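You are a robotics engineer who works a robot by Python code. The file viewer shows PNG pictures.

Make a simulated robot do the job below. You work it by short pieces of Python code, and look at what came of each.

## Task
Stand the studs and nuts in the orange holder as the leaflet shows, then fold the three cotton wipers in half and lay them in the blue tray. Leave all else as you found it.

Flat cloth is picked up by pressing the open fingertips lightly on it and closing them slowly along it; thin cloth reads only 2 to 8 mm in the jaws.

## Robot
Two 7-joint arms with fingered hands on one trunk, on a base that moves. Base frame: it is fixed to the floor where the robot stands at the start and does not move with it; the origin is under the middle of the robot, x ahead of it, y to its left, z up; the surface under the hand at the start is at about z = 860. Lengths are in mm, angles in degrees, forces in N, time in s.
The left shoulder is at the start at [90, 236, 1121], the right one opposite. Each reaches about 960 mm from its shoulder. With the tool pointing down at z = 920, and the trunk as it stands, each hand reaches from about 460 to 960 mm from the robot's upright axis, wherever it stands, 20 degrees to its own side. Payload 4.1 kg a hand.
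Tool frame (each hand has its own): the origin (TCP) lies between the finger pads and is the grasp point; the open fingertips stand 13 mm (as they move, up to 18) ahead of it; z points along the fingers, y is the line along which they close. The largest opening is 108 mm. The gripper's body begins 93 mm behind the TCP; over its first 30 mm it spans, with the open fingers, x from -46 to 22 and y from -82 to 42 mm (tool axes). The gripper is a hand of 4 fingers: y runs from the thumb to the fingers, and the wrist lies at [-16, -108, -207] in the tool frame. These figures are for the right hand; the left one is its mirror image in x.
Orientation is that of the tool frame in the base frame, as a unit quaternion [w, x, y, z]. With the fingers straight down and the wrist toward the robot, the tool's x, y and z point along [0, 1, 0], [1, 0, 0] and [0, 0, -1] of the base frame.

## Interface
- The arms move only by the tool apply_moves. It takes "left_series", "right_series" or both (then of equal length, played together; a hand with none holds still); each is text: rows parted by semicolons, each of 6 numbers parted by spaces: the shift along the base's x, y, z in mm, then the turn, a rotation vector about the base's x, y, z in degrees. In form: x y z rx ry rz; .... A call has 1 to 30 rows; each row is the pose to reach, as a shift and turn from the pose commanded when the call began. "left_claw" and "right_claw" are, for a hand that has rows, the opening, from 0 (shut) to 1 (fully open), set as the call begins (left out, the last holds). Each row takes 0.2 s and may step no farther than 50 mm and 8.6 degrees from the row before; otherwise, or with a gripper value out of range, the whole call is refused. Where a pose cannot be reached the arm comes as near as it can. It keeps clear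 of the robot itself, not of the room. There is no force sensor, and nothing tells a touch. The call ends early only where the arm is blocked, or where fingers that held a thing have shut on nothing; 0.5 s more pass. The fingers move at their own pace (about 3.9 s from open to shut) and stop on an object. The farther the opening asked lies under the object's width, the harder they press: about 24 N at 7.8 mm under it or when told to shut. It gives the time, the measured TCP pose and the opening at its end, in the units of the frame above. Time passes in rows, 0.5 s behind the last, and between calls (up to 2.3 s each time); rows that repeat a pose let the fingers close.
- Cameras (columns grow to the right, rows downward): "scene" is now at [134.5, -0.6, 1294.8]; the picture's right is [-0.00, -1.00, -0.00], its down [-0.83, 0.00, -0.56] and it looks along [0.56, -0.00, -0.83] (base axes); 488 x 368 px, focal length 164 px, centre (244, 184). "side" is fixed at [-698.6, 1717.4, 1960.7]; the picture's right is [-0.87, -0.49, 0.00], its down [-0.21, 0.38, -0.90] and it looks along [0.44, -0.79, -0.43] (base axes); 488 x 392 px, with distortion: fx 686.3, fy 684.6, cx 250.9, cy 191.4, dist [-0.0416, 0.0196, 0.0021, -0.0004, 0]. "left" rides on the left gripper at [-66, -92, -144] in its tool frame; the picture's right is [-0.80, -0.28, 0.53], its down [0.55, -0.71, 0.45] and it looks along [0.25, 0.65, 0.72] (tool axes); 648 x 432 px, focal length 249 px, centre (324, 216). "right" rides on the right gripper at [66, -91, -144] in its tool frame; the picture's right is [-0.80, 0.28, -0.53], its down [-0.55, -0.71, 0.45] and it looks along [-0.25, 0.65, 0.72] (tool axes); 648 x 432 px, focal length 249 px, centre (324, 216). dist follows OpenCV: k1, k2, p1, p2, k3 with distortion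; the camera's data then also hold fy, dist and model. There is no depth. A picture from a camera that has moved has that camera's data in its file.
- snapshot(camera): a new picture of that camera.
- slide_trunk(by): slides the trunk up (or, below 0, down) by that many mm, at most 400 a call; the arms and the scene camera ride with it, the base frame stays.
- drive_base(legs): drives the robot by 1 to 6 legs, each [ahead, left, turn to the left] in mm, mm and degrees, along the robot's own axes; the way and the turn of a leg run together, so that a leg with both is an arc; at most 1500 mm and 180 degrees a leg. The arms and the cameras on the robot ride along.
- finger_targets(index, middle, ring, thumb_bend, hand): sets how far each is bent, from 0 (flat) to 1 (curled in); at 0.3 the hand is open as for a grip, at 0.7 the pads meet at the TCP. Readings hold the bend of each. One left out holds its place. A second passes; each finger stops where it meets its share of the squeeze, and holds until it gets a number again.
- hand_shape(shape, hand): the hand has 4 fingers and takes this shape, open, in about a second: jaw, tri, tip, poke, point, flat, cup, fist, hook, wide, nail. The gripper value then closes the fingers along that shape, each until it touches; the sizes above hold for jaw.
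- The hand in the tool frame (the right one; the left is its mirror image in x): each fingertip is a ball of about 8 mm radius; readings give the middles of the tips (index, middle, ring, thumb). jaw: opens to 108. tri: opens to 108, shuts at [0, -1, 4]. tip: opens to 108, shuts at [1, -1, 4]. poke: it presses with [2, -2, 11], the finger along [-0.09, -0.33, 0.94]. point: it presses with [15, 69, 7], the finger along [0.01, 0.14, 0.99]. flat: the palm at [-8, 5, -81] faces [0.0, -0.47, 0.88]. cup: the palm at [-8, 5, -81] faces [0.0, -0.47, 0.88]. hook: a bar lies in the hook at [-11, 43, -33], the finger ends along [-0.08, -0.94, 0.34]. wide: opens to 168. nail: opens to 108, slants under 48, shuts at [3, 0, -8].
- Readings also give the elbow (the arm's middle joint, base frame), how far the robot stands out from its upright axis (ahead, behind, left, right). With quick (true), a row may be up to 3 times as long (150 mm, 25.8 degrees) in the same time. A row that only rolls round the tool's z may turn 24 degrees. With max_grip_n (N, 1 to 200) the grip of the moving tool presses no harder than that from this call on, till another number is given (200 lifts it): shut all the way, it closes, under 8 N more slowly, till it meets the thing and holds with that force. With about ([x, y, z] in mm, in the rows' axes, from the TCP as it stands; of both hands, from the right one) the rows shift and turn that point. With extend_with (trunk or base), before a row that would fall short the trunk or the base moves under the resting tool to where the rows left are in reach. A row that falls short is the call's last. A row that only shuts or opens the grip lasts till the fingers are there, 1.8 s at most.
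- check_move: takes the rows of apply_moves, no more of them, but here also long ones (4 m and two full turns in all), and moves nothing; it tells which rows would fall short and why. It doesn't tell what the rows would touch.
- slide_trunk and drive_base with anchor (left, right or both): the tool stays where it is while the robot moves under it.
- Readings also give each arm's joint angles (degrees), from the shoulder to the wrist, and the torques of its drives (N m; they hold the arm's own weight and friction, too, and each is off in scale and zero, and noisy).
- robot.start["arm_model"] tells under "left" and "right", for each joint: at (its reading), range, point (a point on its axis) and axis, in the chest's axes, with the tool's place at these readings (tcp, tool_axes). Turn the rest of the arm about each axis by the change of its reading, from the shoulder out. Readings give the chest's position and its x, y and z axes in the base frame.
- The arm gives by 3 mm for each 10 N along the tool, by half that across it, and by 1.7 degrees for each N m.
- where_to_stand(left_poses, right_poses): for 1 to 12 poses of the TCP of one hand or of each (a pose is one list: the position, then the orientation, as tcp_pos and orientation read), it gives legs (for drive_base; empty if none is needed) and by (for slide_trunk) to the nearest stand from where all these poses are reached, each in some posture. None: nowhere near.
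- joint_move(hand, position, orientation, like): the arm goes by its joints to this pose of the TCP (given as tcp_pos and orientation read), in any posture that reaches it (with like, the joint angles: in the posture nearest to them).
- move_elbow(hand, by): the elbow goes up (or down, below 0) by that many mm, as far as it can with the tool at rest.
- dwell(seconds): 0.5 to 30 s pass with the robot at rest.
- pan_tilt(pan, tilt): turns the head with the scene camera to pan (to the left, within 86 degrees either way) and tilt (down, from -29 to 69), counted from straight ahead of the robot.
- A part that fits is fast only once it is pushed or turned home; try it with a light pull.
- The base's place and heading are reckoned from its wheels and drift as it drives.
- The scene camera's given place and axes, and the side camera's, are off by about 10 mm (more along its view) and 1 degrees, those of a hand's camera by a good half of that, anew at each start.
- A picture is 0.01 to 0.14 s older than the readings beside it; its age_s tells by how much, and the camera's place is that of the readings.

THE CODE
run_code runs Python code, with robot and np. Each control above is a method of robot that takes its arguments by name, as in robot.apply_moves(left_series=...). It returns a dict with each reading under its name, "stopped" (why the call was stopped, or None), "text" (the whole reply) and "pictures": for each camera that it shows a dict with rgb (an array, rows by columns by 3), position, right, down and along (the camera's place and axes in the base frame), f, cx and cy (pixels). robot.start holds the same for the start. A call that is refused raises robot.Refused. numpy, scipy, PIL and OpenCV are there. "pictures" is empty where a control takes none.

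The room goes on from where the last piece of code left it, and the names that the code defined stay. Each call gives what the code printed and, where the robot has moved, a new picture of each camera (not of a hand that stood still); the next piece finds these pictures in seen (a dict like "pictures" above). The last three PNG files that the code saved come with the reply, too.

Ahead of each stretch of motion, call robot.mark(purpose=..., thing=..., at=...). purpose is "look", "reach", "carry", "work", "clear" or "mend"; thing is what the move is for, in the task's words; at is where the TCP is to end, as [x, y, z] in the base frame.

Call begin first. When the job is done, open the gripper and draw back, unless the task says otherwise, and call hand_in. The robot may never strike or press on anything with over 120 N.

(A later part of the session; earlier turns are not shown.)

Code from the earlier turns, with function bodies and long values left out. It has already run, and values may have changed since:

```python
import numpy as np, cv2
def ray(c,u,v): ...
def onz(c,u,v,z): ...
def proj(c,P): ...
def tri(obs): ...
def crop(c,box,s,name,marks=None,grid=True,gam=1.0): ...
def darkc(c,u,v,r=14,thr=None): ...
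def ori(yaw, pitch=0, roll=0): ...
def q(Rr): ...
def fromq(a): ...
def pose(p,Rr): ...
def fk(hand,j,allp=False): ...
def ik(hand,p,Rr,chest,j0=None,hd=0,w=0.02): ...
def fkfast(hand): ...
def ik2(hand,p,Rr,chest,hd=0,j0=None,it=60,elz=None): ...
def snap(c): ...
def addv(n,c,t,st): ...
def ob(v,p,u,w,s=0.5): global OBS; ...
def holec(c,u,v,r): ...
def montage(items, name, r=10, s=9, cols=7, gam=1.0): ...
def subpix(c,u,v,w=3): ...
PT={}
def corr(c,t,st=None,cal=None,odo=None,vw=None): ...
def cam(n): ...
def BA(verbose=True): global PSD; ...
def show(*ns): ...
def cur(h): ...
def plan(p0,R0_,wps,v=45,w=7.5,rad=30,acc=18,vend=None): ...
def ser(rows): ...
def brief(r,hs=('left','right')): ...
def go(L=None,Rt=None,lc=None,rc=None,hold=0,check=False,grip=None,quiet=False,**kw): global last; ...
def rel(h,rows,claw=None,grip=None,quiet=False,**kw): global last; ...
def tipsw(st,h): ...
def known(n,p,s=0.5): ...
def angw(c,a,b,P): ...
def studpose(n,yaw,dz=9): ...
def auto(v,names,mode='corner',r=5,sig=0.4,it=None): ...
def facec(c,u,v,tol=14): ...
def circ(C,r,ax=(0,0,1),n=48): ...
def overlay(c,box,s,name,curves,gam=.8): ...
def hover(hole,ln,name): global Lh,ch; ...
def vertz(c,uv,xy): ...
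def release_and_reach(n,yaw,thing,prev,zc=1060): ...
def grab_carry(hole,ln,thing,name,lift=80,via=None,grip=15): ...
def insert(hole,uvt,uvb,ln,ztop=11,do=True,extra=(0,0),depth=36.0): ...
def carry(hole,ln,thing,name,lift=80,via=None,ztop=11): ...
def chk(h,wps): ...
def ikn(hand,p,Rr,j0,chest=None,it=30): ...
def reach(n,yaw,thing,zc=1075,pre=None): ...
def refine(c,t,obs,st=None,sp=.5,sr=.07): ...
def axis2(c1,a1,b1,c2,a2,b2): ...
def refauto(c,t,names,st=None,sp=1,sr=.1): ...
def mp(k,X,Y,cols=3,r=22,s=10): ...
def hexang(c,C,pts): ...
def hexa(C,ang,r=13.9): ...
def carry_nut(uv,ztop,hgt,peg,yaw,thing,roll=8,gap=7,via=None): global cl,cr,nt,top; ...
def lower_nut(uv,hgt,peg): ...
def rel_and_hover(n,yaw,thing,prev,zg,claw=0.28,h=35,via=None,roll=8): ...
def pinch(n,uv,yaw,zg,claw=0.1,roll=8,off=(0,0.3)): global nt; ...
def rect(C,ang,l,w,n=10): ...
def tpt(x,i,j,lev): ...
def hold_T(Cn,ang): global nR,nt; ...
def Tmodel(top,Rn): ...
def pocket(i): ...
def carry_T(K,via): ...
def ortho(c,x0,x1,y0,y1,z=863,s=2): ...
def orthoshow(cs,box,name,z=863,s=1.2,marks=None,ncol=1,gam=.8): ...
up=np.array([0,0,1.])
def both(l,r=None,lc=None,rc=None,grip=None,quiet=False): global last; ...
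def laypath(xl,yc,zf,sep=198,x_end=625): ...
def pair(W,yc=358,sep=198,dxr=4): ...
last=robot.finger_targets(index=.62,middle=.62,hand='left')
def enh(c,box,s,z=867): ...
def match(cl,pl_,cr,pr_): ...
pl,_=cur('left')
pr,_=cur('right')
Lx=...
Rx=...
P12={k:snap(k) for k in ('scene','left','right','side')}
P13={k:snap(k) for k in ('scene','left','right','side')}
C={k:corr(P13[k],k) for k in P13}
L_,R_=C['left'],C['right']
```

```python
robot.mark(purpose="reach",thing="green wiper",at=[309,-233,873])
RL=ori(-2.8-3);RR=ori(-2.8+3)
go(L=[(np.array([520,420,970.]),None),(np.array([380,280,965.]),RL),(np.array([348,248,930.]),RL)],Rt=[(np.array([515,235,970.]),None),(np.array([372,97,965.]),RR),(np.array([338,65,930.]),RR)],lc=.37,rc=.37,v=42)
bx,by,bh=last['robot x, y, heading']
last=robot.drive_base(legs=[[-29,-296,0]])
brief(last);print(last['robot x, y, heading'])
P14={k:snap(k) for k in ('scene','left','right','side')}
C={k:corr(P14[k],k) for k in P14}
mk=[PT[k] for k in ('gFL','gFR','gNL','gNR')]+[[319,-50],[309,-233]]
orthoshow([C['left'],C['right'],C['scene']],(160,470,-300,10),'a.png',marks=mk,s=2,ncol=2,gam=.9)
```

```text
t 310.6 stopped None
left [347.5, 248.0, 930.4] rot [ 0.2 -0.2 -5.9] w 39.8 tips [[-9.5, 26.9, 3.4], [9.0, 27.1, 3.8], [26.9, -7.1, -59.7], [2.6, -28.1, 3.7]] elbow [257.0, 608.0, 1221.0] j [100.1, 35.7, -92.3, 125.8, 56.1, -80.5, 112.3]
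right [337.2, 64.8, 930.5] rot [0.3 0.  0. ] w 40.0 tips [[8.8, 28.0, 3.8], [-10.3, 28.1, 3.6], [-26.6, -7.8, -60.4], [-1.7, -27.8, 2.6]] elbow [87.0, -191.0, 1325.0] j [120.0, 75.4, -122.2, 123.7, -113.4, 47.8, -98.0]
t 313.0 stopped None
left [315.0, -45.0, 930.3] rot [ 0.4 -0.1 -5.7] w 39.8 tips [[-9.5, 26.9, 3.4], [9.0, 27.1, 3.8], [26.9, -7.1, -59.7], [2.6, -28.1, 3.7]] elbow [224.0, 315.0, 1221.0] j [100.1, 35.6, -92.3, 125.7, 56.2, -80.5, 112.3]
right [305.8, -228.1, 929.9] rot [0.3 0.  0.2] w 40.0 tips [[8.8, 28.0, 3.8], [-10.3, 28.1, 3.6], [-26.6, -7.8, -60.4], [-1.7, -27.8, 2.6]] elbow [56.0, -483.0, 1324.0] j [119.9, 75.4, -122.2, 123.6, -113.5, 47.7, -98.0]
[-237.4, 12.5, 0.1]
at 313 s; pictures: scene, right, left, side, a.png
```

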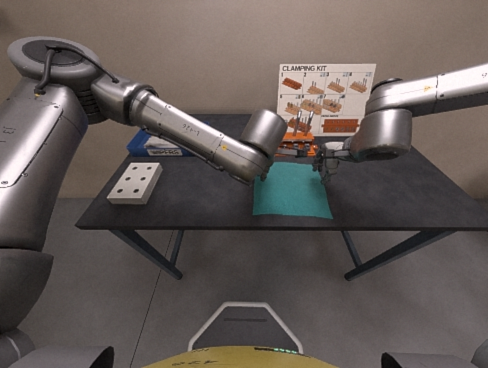

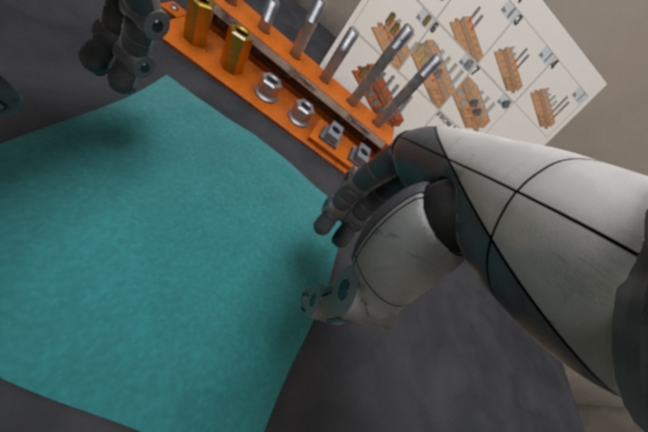

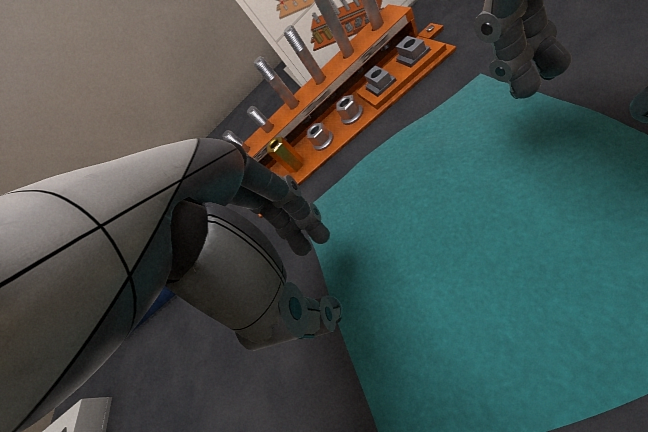

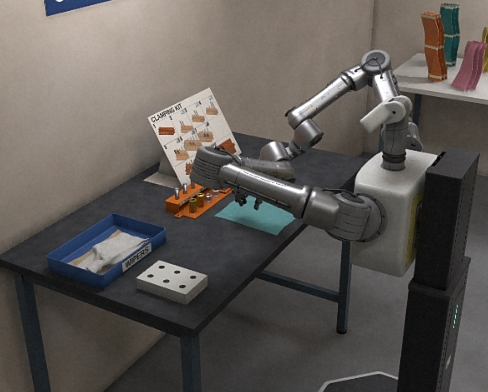

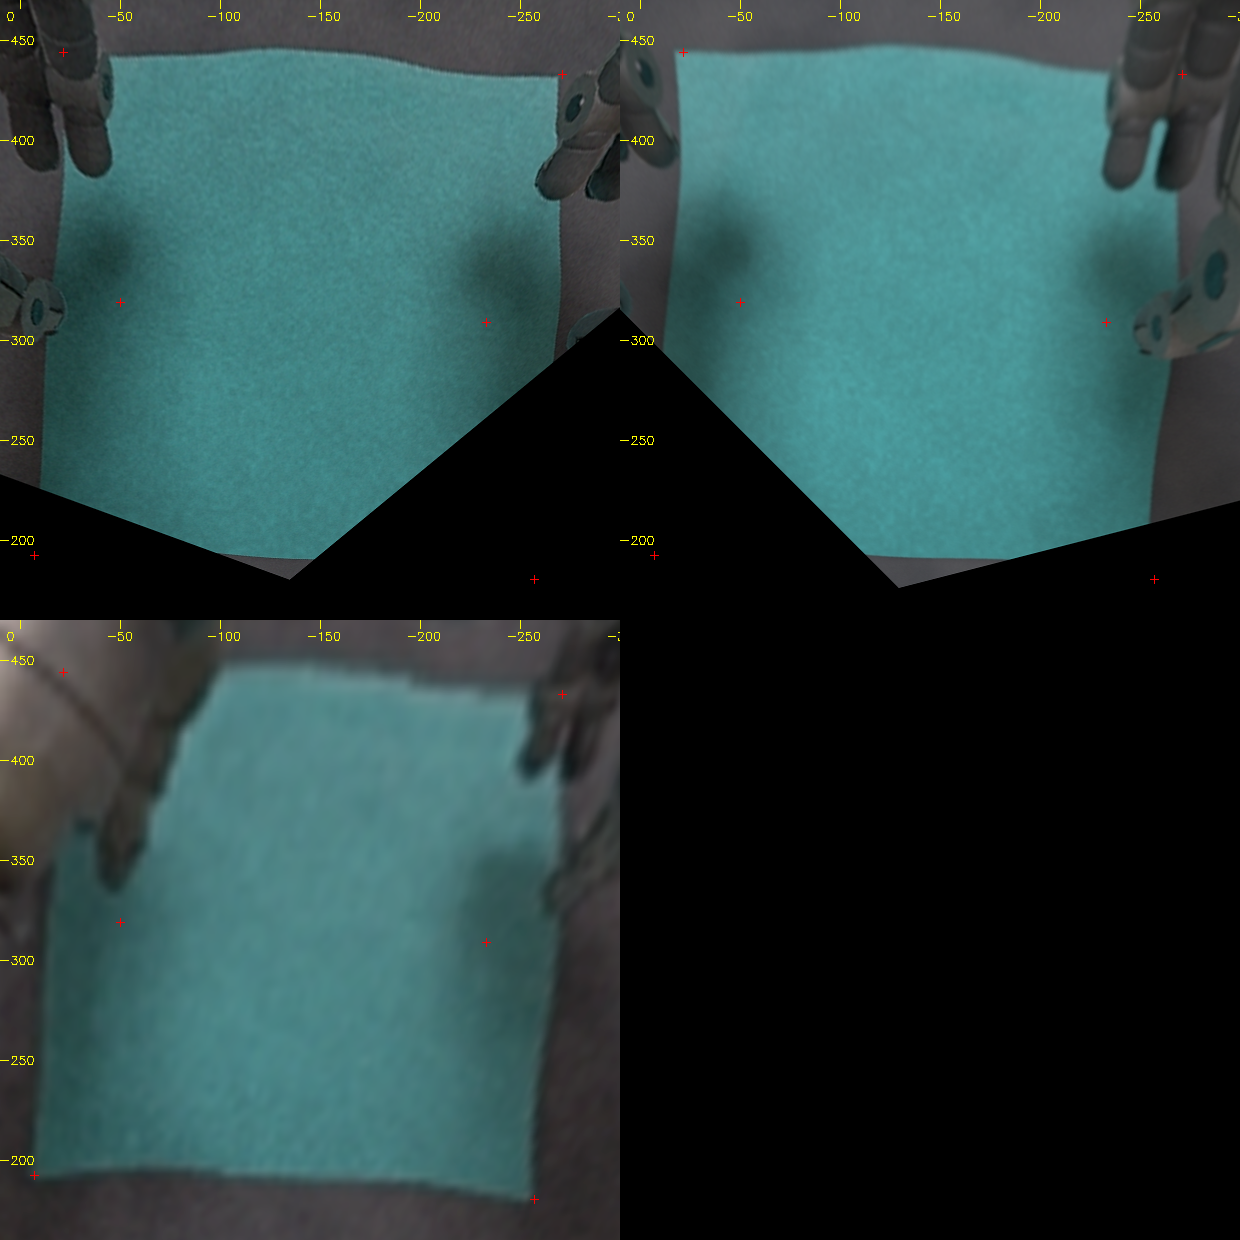

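```python
gl=np.array([318,-47.5,873.]);gr=np.array([308,-230.5,873.])
go(L=[(gl+20*up,RL),(gl,RL)],Rt=[(gr+20*up,RR),(gr,RR)],v=22,acc=8,vend=2.5,rad=15)
print(tipsw(last,'left').round(1),tipsw(last,'right').round(1))
W0={k:corr(snap(k),k) for k in ('left','right')}
robot.mark(purpose="work",thing="green wiper",at=gr.tolist())
both([[0,0,0]]*9,lc=0,rc=0)
print(tipsw(last,'left').round(1),tipsw(last,'right').round(1))
W1={k:corr(snap(k),k) for k in ('left','right')}
orthoshow([W0['left'],W1['left'],W0['right'],W1['right']],(170,460,-290,0),'a.png',s=2,ncol=2,gam=.7)
```

```text
t 314.7 stopped None
left [318.2, -46.6, 874.2] rot [-0.1 -0.2 -5.8] w 39.9 tips [[-9.5, 26.9, 3.4], [9.0, 27.1, 3.8], [26.9, -7.1, -59.7], [2.6, -28.1, 3.7]] elbow [232.0, 309.0, 1181.0] j [95.1, 32.8, -96.8, 123.6, 48.4, -79.1, 114.8]
right [307.9, -229.1, 873.8] rot [-0.1  0.1  0.1] w 40.5 tips [[8.8, 28.0, 3.8], [-10.3, 28.1, 3.6], [-26.6, -7.8, -60.4], [-2.4, -29.0, 2.7]] elbow [88.0, -474.0, 1298.0] j [112.2, 71.5, -121.5, 123.8, -124.1, 47.4, -89.1]
[[344.  -58.8 870.9]
 [346.1 -40.4 870.5]
 [313.6 -19.  933.8]
 [290.5 -41.2 870.4]] [[ 335.9 -220.3  869.9]
 [ 336.  -239.4  870.2]
 [ 300.2 -255.6  934.2]
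 [ 278.9 -231.5  871.1]]
t 319.2 stopped None
left [318.9, -46.7, 875.0] rot [ 0.  -0.3 -5.7] w 0.0 tips [[-9.7, 5.4, 5.5], [8.7, 4.3, 4.7], [26.9, -7.1, -59.7], [-2.3, -4.8, 3.5]] elbow [232.0, 309.0, 1181.0] j [95.2, 32.9, -96.7, 123.6, 48.5, -79.1, 114.7]
right [308.0, -229.2, 874.4] rot [-0.1  0.1  0.1] w 0.3 tips [[8.9, 5.6, 2.6], [-10.3, -1.5, 3.8], [-26.9, -3.8, -70.7], [1.0, -8.1, 1.5]] elbow [87.0, -474.0, 1298.0] j [112.4, 71.6, -121.5, 123.8, -123.9, 47.5, -89.2]
[[323.3 -56.9 869.5]
 [324.1 -38.5 870.3]
 [314.2 -19.2 934.7]
 [313.9 -48.5 871.5]] [[ 313.6 -220.3  871.8]
 [ 306.5 -239.5  870.6]
 [ 304.3 -256.   945.1]
 [ 299.9 -228.2  872.9]]
at 319 s; pictures: scene, right, left, side, a.png
```

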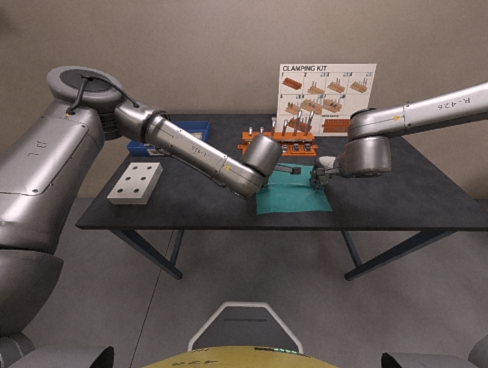

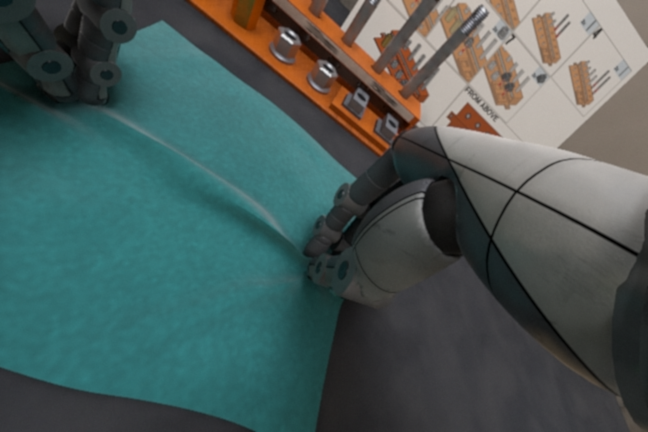

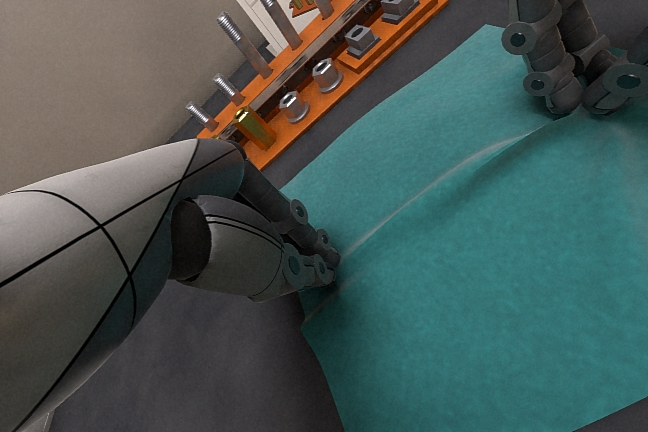

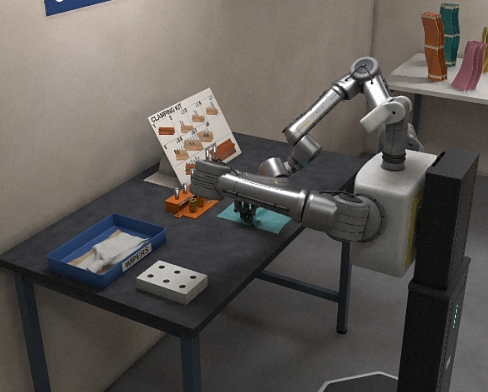

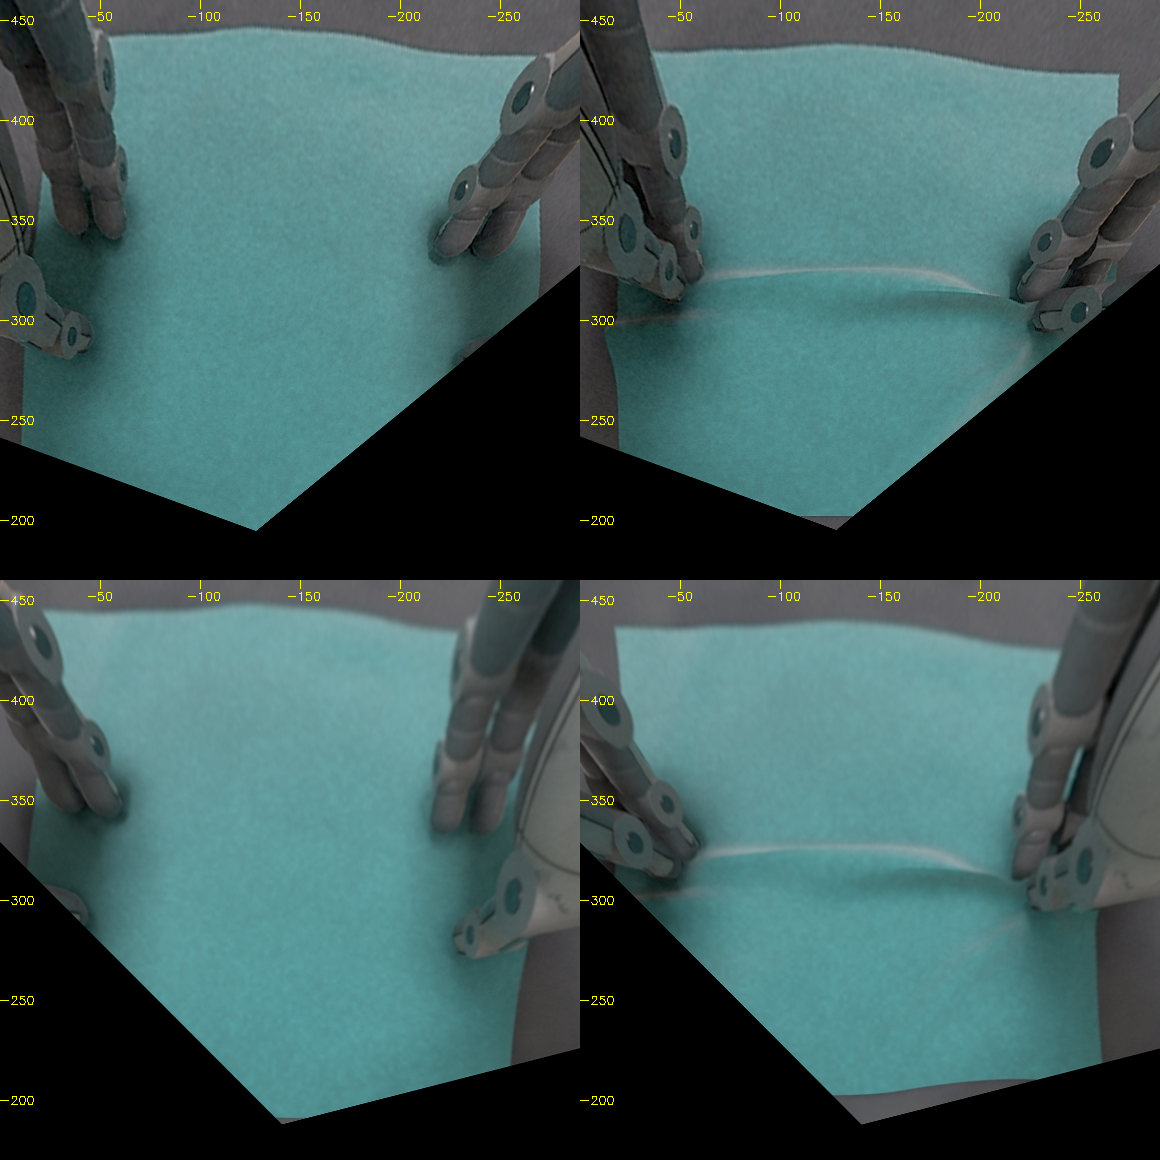

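```python
crop(W1['right'],(0,30,170,170),6,'a.png',gam=.55)
crop(W1['left'],(490,40,648,170),6,'b.png',gam=.55)
crop(W1['left'],(270,220,390,350),7,'c.png',gam=.5)
```

```text
at 319 s; pictures: a.png, b.png, c.png
```

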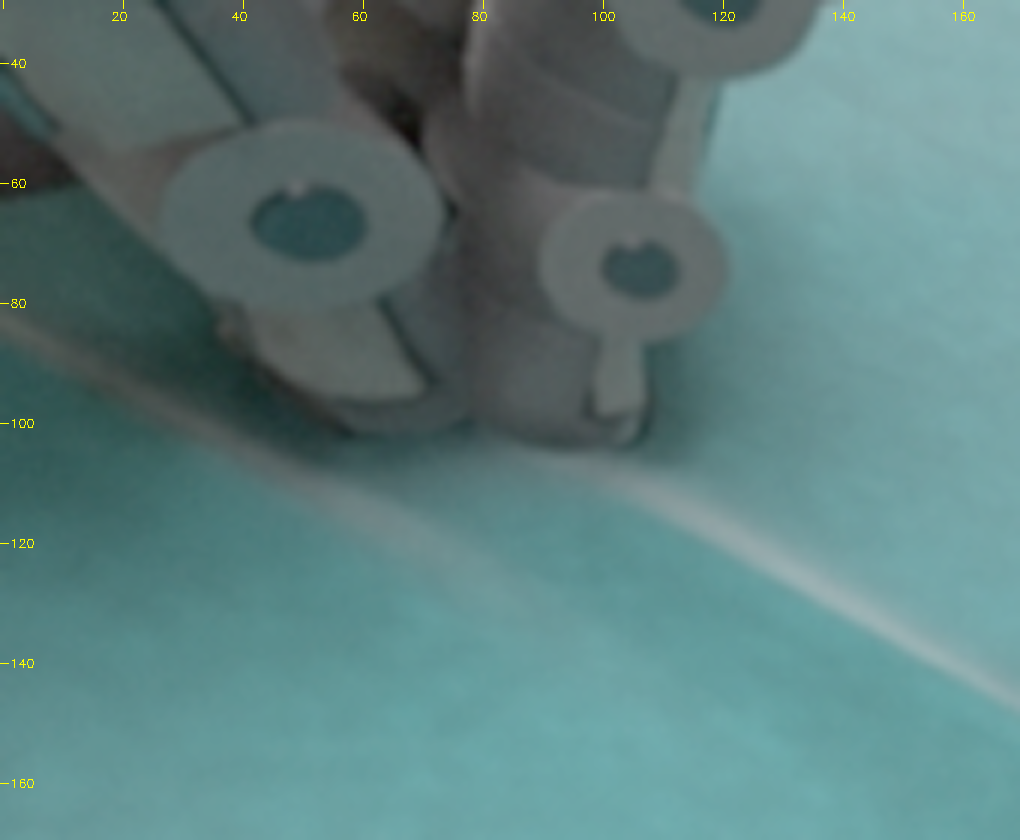

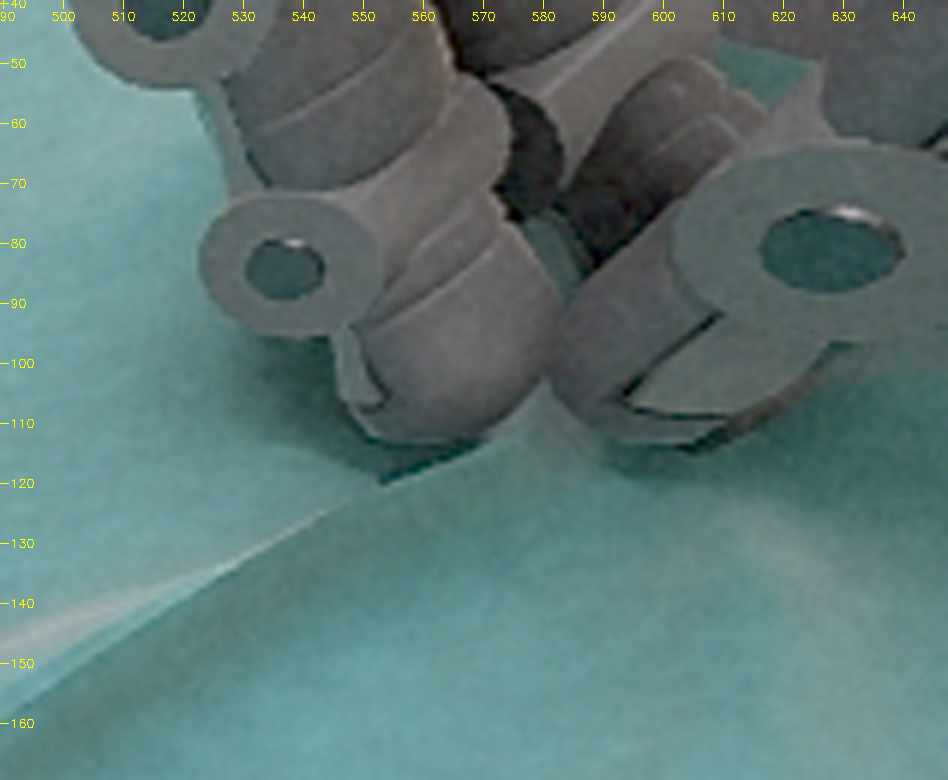

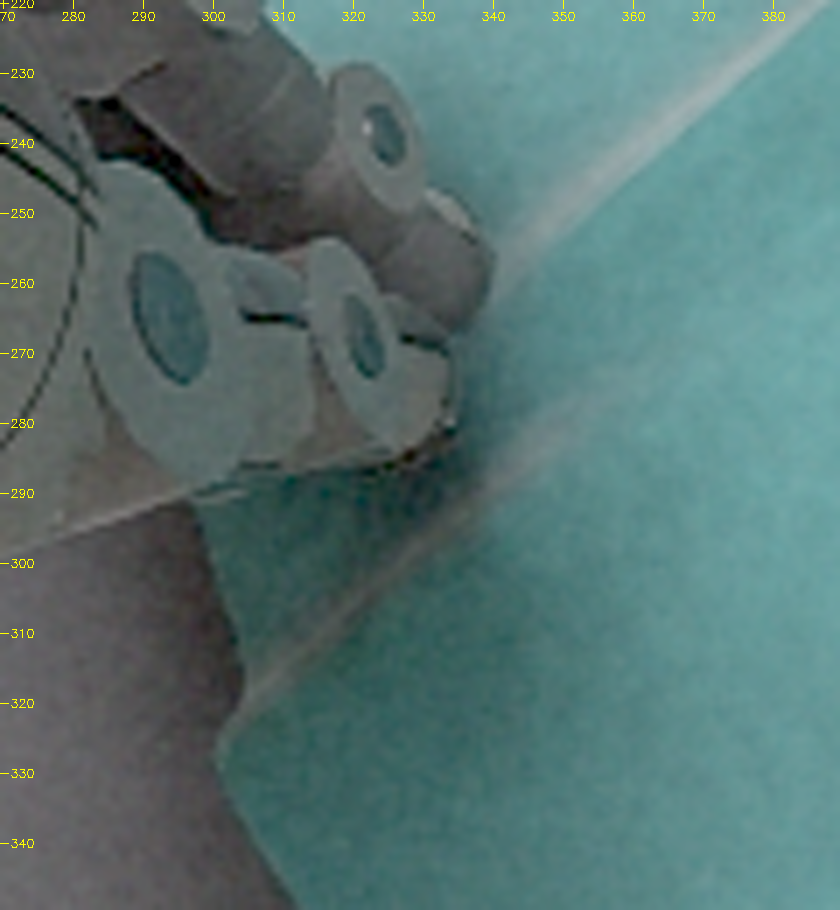

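```python
robot.mark(purpose="mend",thing="green wiper",at=gl.tolist())
both([[0,0,5],[0,0,12],[0,0,17],[0,0,20]]+[[0,0,20]]*4,[[0,0,1],[0,0,3],[1,0,8],[2,0,14],[3,1,20],[4,2,25],[4,2,28],[4,2,28]],lc=.45)
P15={k:snap(k) for k in ('scene','left','right')}
C={k:corr(P15[k],k) for k in P15}
orthoshow([C['left'],C['right'],C['scene']],(170,460,-290,0),'a.png',s=2,ncol=2,gam=.7)
```

```text
t 321.4 stopped None
left [318.4, -46.8, 892.9] rot [ 0.  -0.2 -5.7] w 46.8 tips [[-9.1, 32.3, 5.1], [10.0, 31.9, 4.3], [27.0, -8.1, -60.2], [3.5, -33.5, 2.8]] elbow [230.0, 311.0, 1193.0] j [96.6, 33.7, -95.0, 124.2, 51.1, -79.6, 113.7]
right [312.4, -227.5, 901.1] rot [-0.1  0.1  0.1] w 0.1 tips [[8.9, 5.6, 2.6], [-10.3, -1.5, 3.8], [-26.9, -3.8, -70.7], [1.0, -8.1, 1.5]] elbow [75.0, -476.0, 1311.0] j [115.8, 73.0, -121.6, 122.9, -118.3, 47.3, -94.1]
at 321 s; pictures: scene, right, left, side, a.png
```

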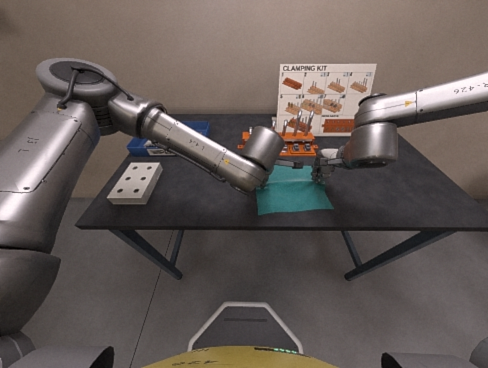

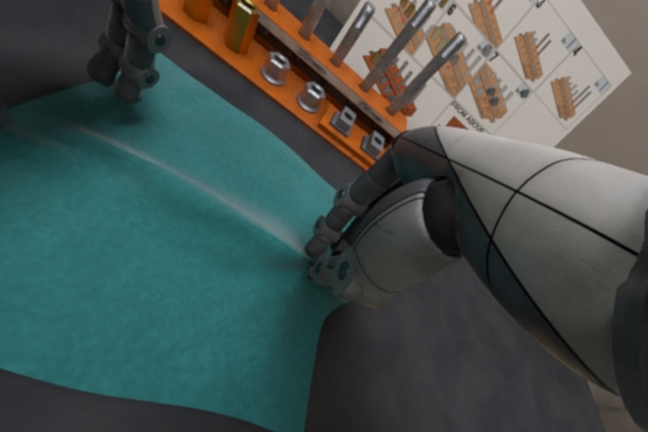

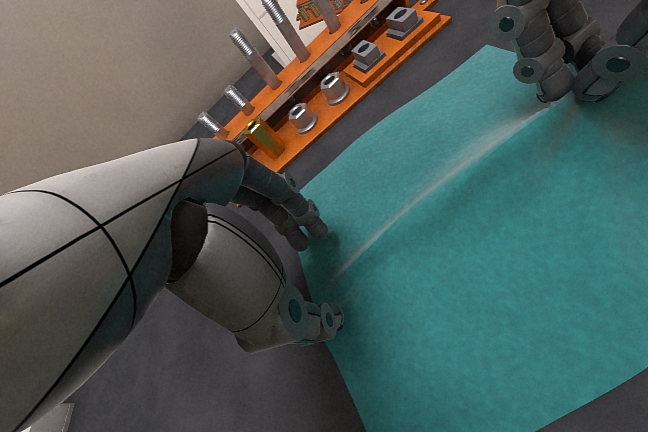

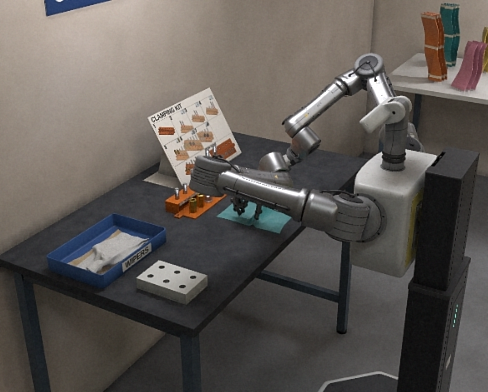

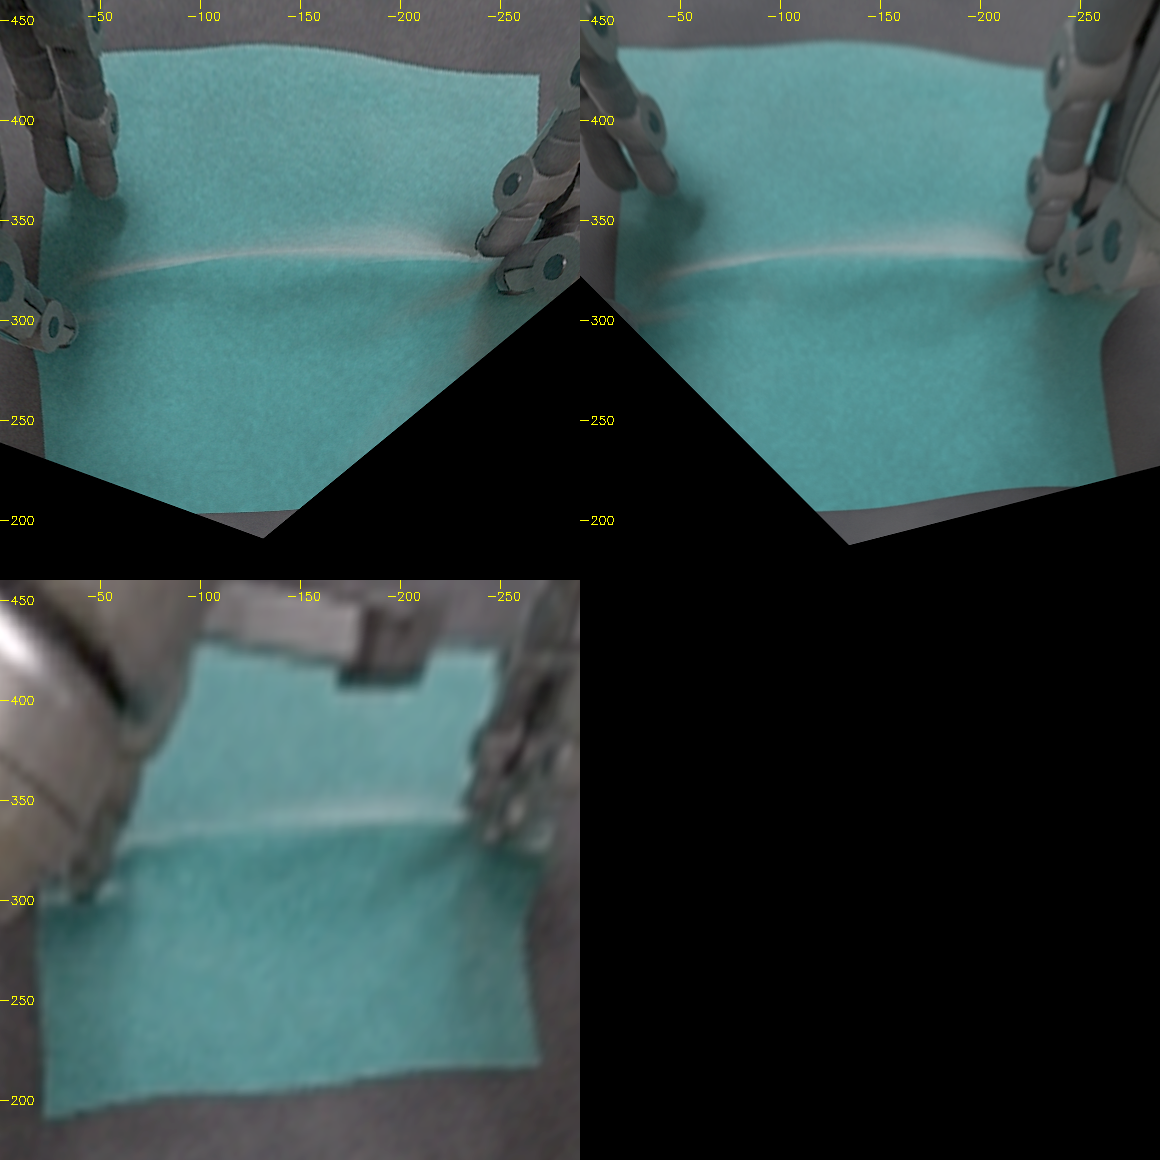

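```python
g4=np.array([316,-55,872.7]);RL=ori(-5)
go(L=[(g4+9*up,RL),(g4,RL)],lc=.39,v=9,acc=4,vend=2,rad=5,hold=1,quiet=True)
print(last['left_tcp_pos'],tipsw(last,'left').round(1))
rel('left',[[0,0,0]]*9,claw=0)
print(tipsw(last,'left').round(1))
pp=snap('right');crop(pp,(20,50,200,200),6,'a.png',gam=.55)
pp=snap('left');crop(pp,(270,200,410,350),6,'b.png',gam=.5)
```

```text
[316.1, -54.3, 874.3] [[344.2 -65.5 870.7]
 [345.  -46.7 870.6]
 [311.  -25.9 932.9]
 [287.2 -50.1 871.4]]
t 327.4 stopped None
left [316.0, -53.7, 874.5] rot [ 0.1 -0.1 -5.2] w 4.8 tips [[-9.1, 11.4, 1.4], [8.2, 1.7, 4.7], [27.0, -4.3, -72.0], [-2.2, -3.1, 0.9]] elbow [234.0, 301.0, 1178.0] j [95.0, 31.6, -96.0, 123.0, 49.2, -80.3, 115.1]
[[326.5 -63.8 873.1]
 [318.4 -45.7 869.8]
 [314.1 -26.5 946.5]
 [312.7 -55.6 873.6]]
at 327 s; pictures: scene, left, side, a.png, b.png
```

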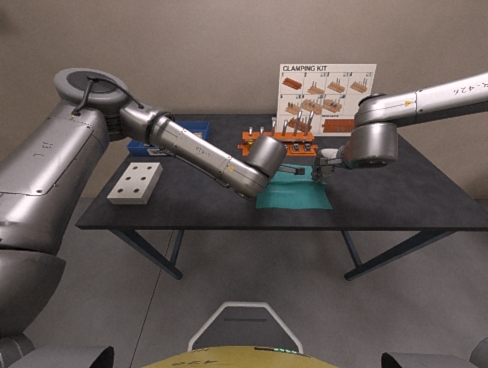

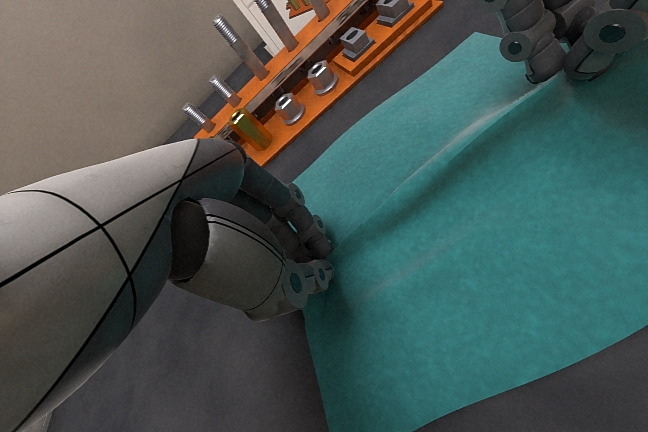

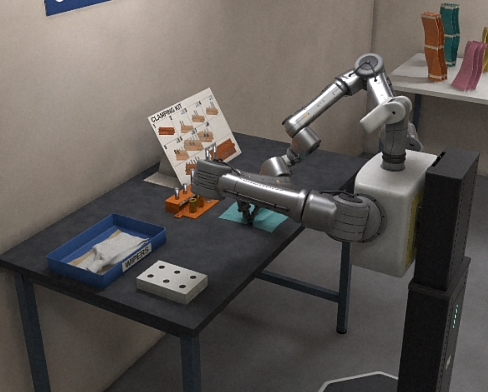

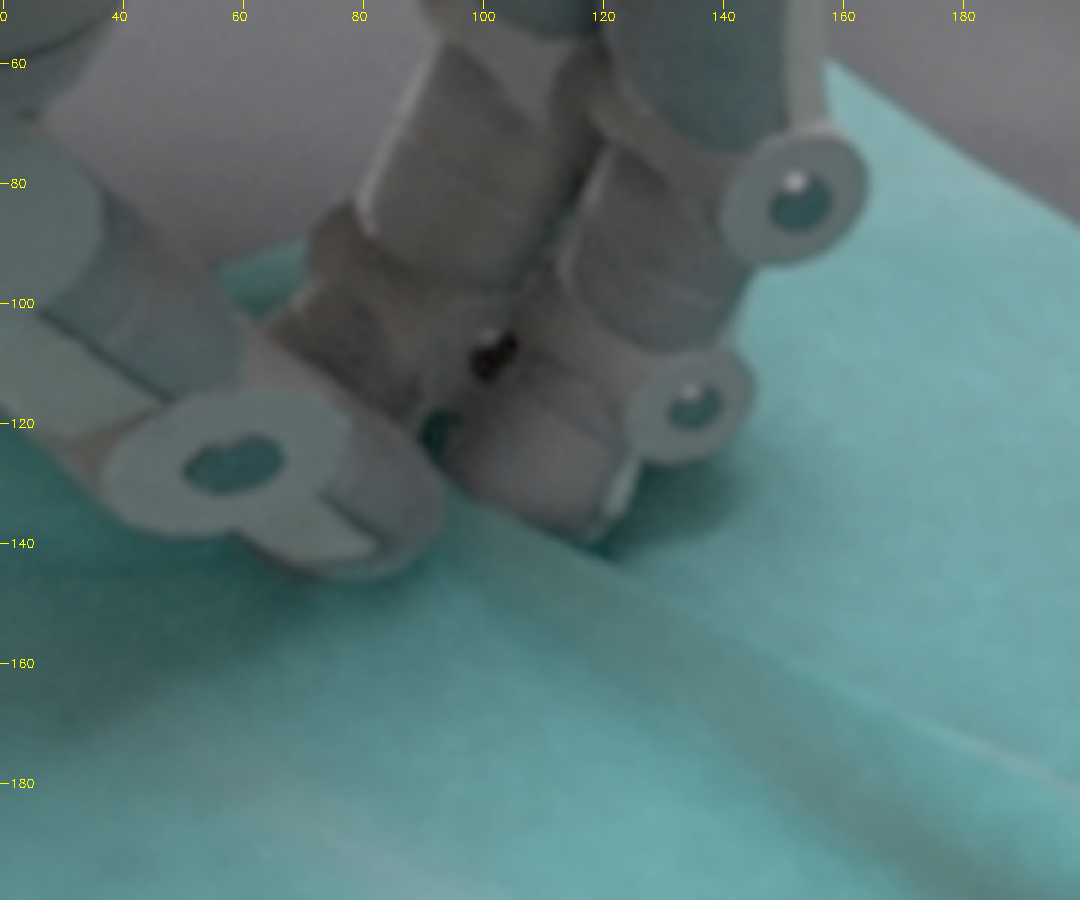

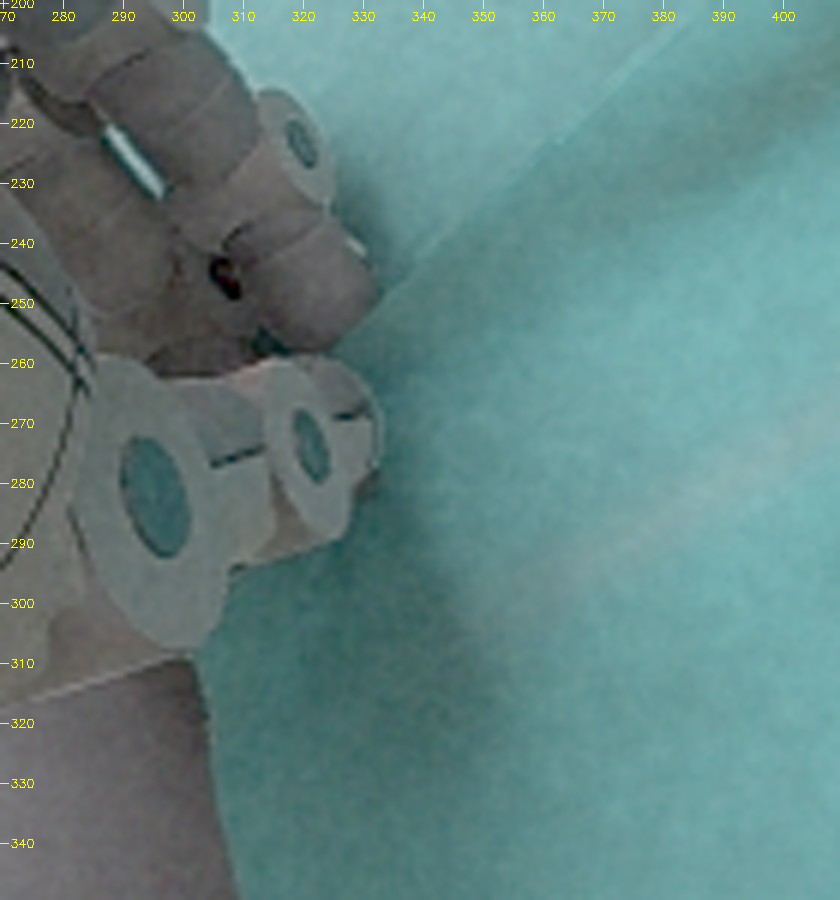

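```python
robot.mark(purpose="work",thing="green wiper",at=[312,-227,1065])
both([[0,0,3],[0,0,9],[0,0,17],[0,0,26],[0,0,36],[0,0,44]],[[0,0,0],[0,0,0],[0,0,1],[0,0,4],[0,0,10],[0,0,16]])
```

```text
t 329.1 stopped None
left [315.6, -54.4, 916.4] rot [ 0.   0.  -5.2] w 3.2 tips [[-8.2, 12.5, 3.3], [8.2, 1.7, 4.7], [27.0, -4.3, -72.0], [-1.2, -3.4, 0.7]] elbow [228.0, 305.0, 1210.0] j [99.1, 33.6, -93.0, 124.3, 54.9, -80.6, 113.5]
right [312.4, -227.8, 917.1] rot [-0.1  0.1  0.1] w 0.1 tips [[8.9, 5.6, 2.6], [-10.3, -1.5, 3.8], [-26.9, -3.8, -70.7], [1.0, -8.1, 1.5]] elbow [66.0, -479.0, 1317.0] j [117.8, 74.2, -121.6, 122.6, -115.2, 47.6, -97.0]
at 329 s; pictures: scene, right, left, side
```

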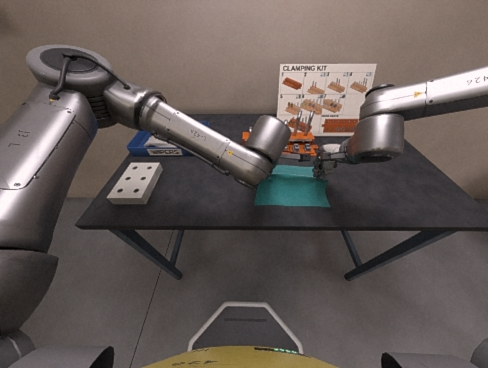

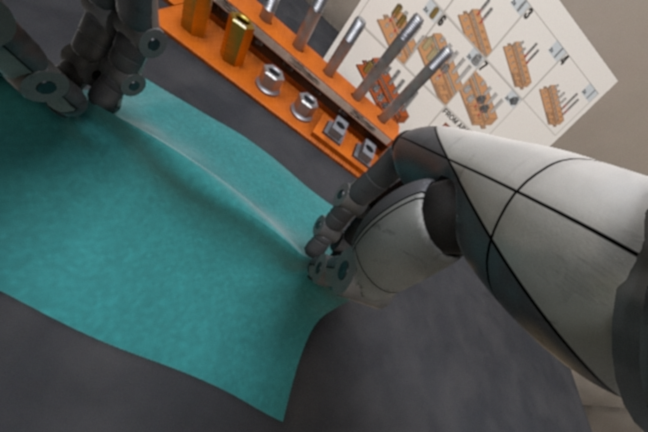

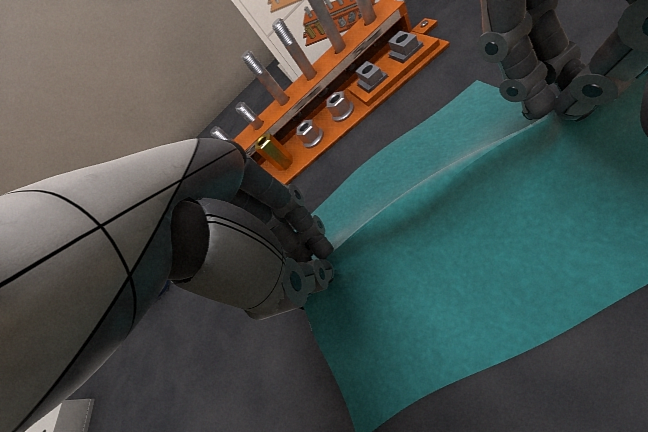

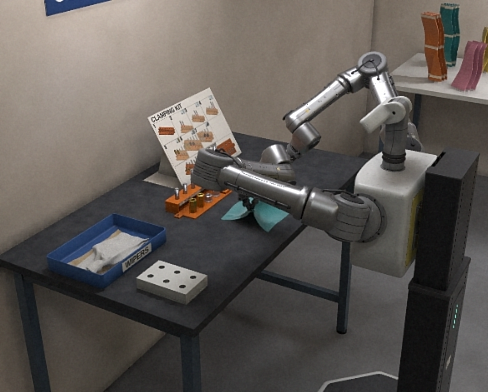

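```python
pl,_=cur('left');pr,_=cur('right')
go(L=[(np.array([pl[0],pl[1],1068.]),None)],Rt=[(np.array([pr[0],pr[1],1068.]),None)],v=24,acc=8)
P16={k:snap(k) for k in ('scene','left','right','side')}
crop(P16['scene'],(240,120,360,190),8,'a.png',gam=.7);crop(P16['left'],(290,60,648,360),3,'b.png',gam=.6);crop(P16['side'],(215,140,305,225),10,'c.png',gam=.7)
```

```text
t 331.5 stopped None
left [315.9, -54.8, 1068.1] rot [ 0.   0.  -5.3] w 3.2 tips [[-8.2, 12.5, 3.3], [8.2, 1.7, 4.7], [27.0, -4.3, -72.0], [-1.2, -3.4, 0.7]] elbow [194.0, 316.0, 1302.0] j [111.4, 39.3, -81.0, 121.4, 75.1, -83.5, 103.3]
right [312.2, -227.6, 1068.0] rot [-0.1  0.1  0.1] w 0.1 tips [[8.9, 5.6, 2.6], [-10.3, -1.5, 3.8], [-26.9, -3.8, -70.7], [1.0, -8.1, 1.5]] elbow [0.0, -495.0, 1357.0] j [133.8, 81.3, -119.8, 116.2, -89.6, 56.1, -121.0]
at 332 s; pictures: scene, right, left, side, a.png, b.png, c.png
```

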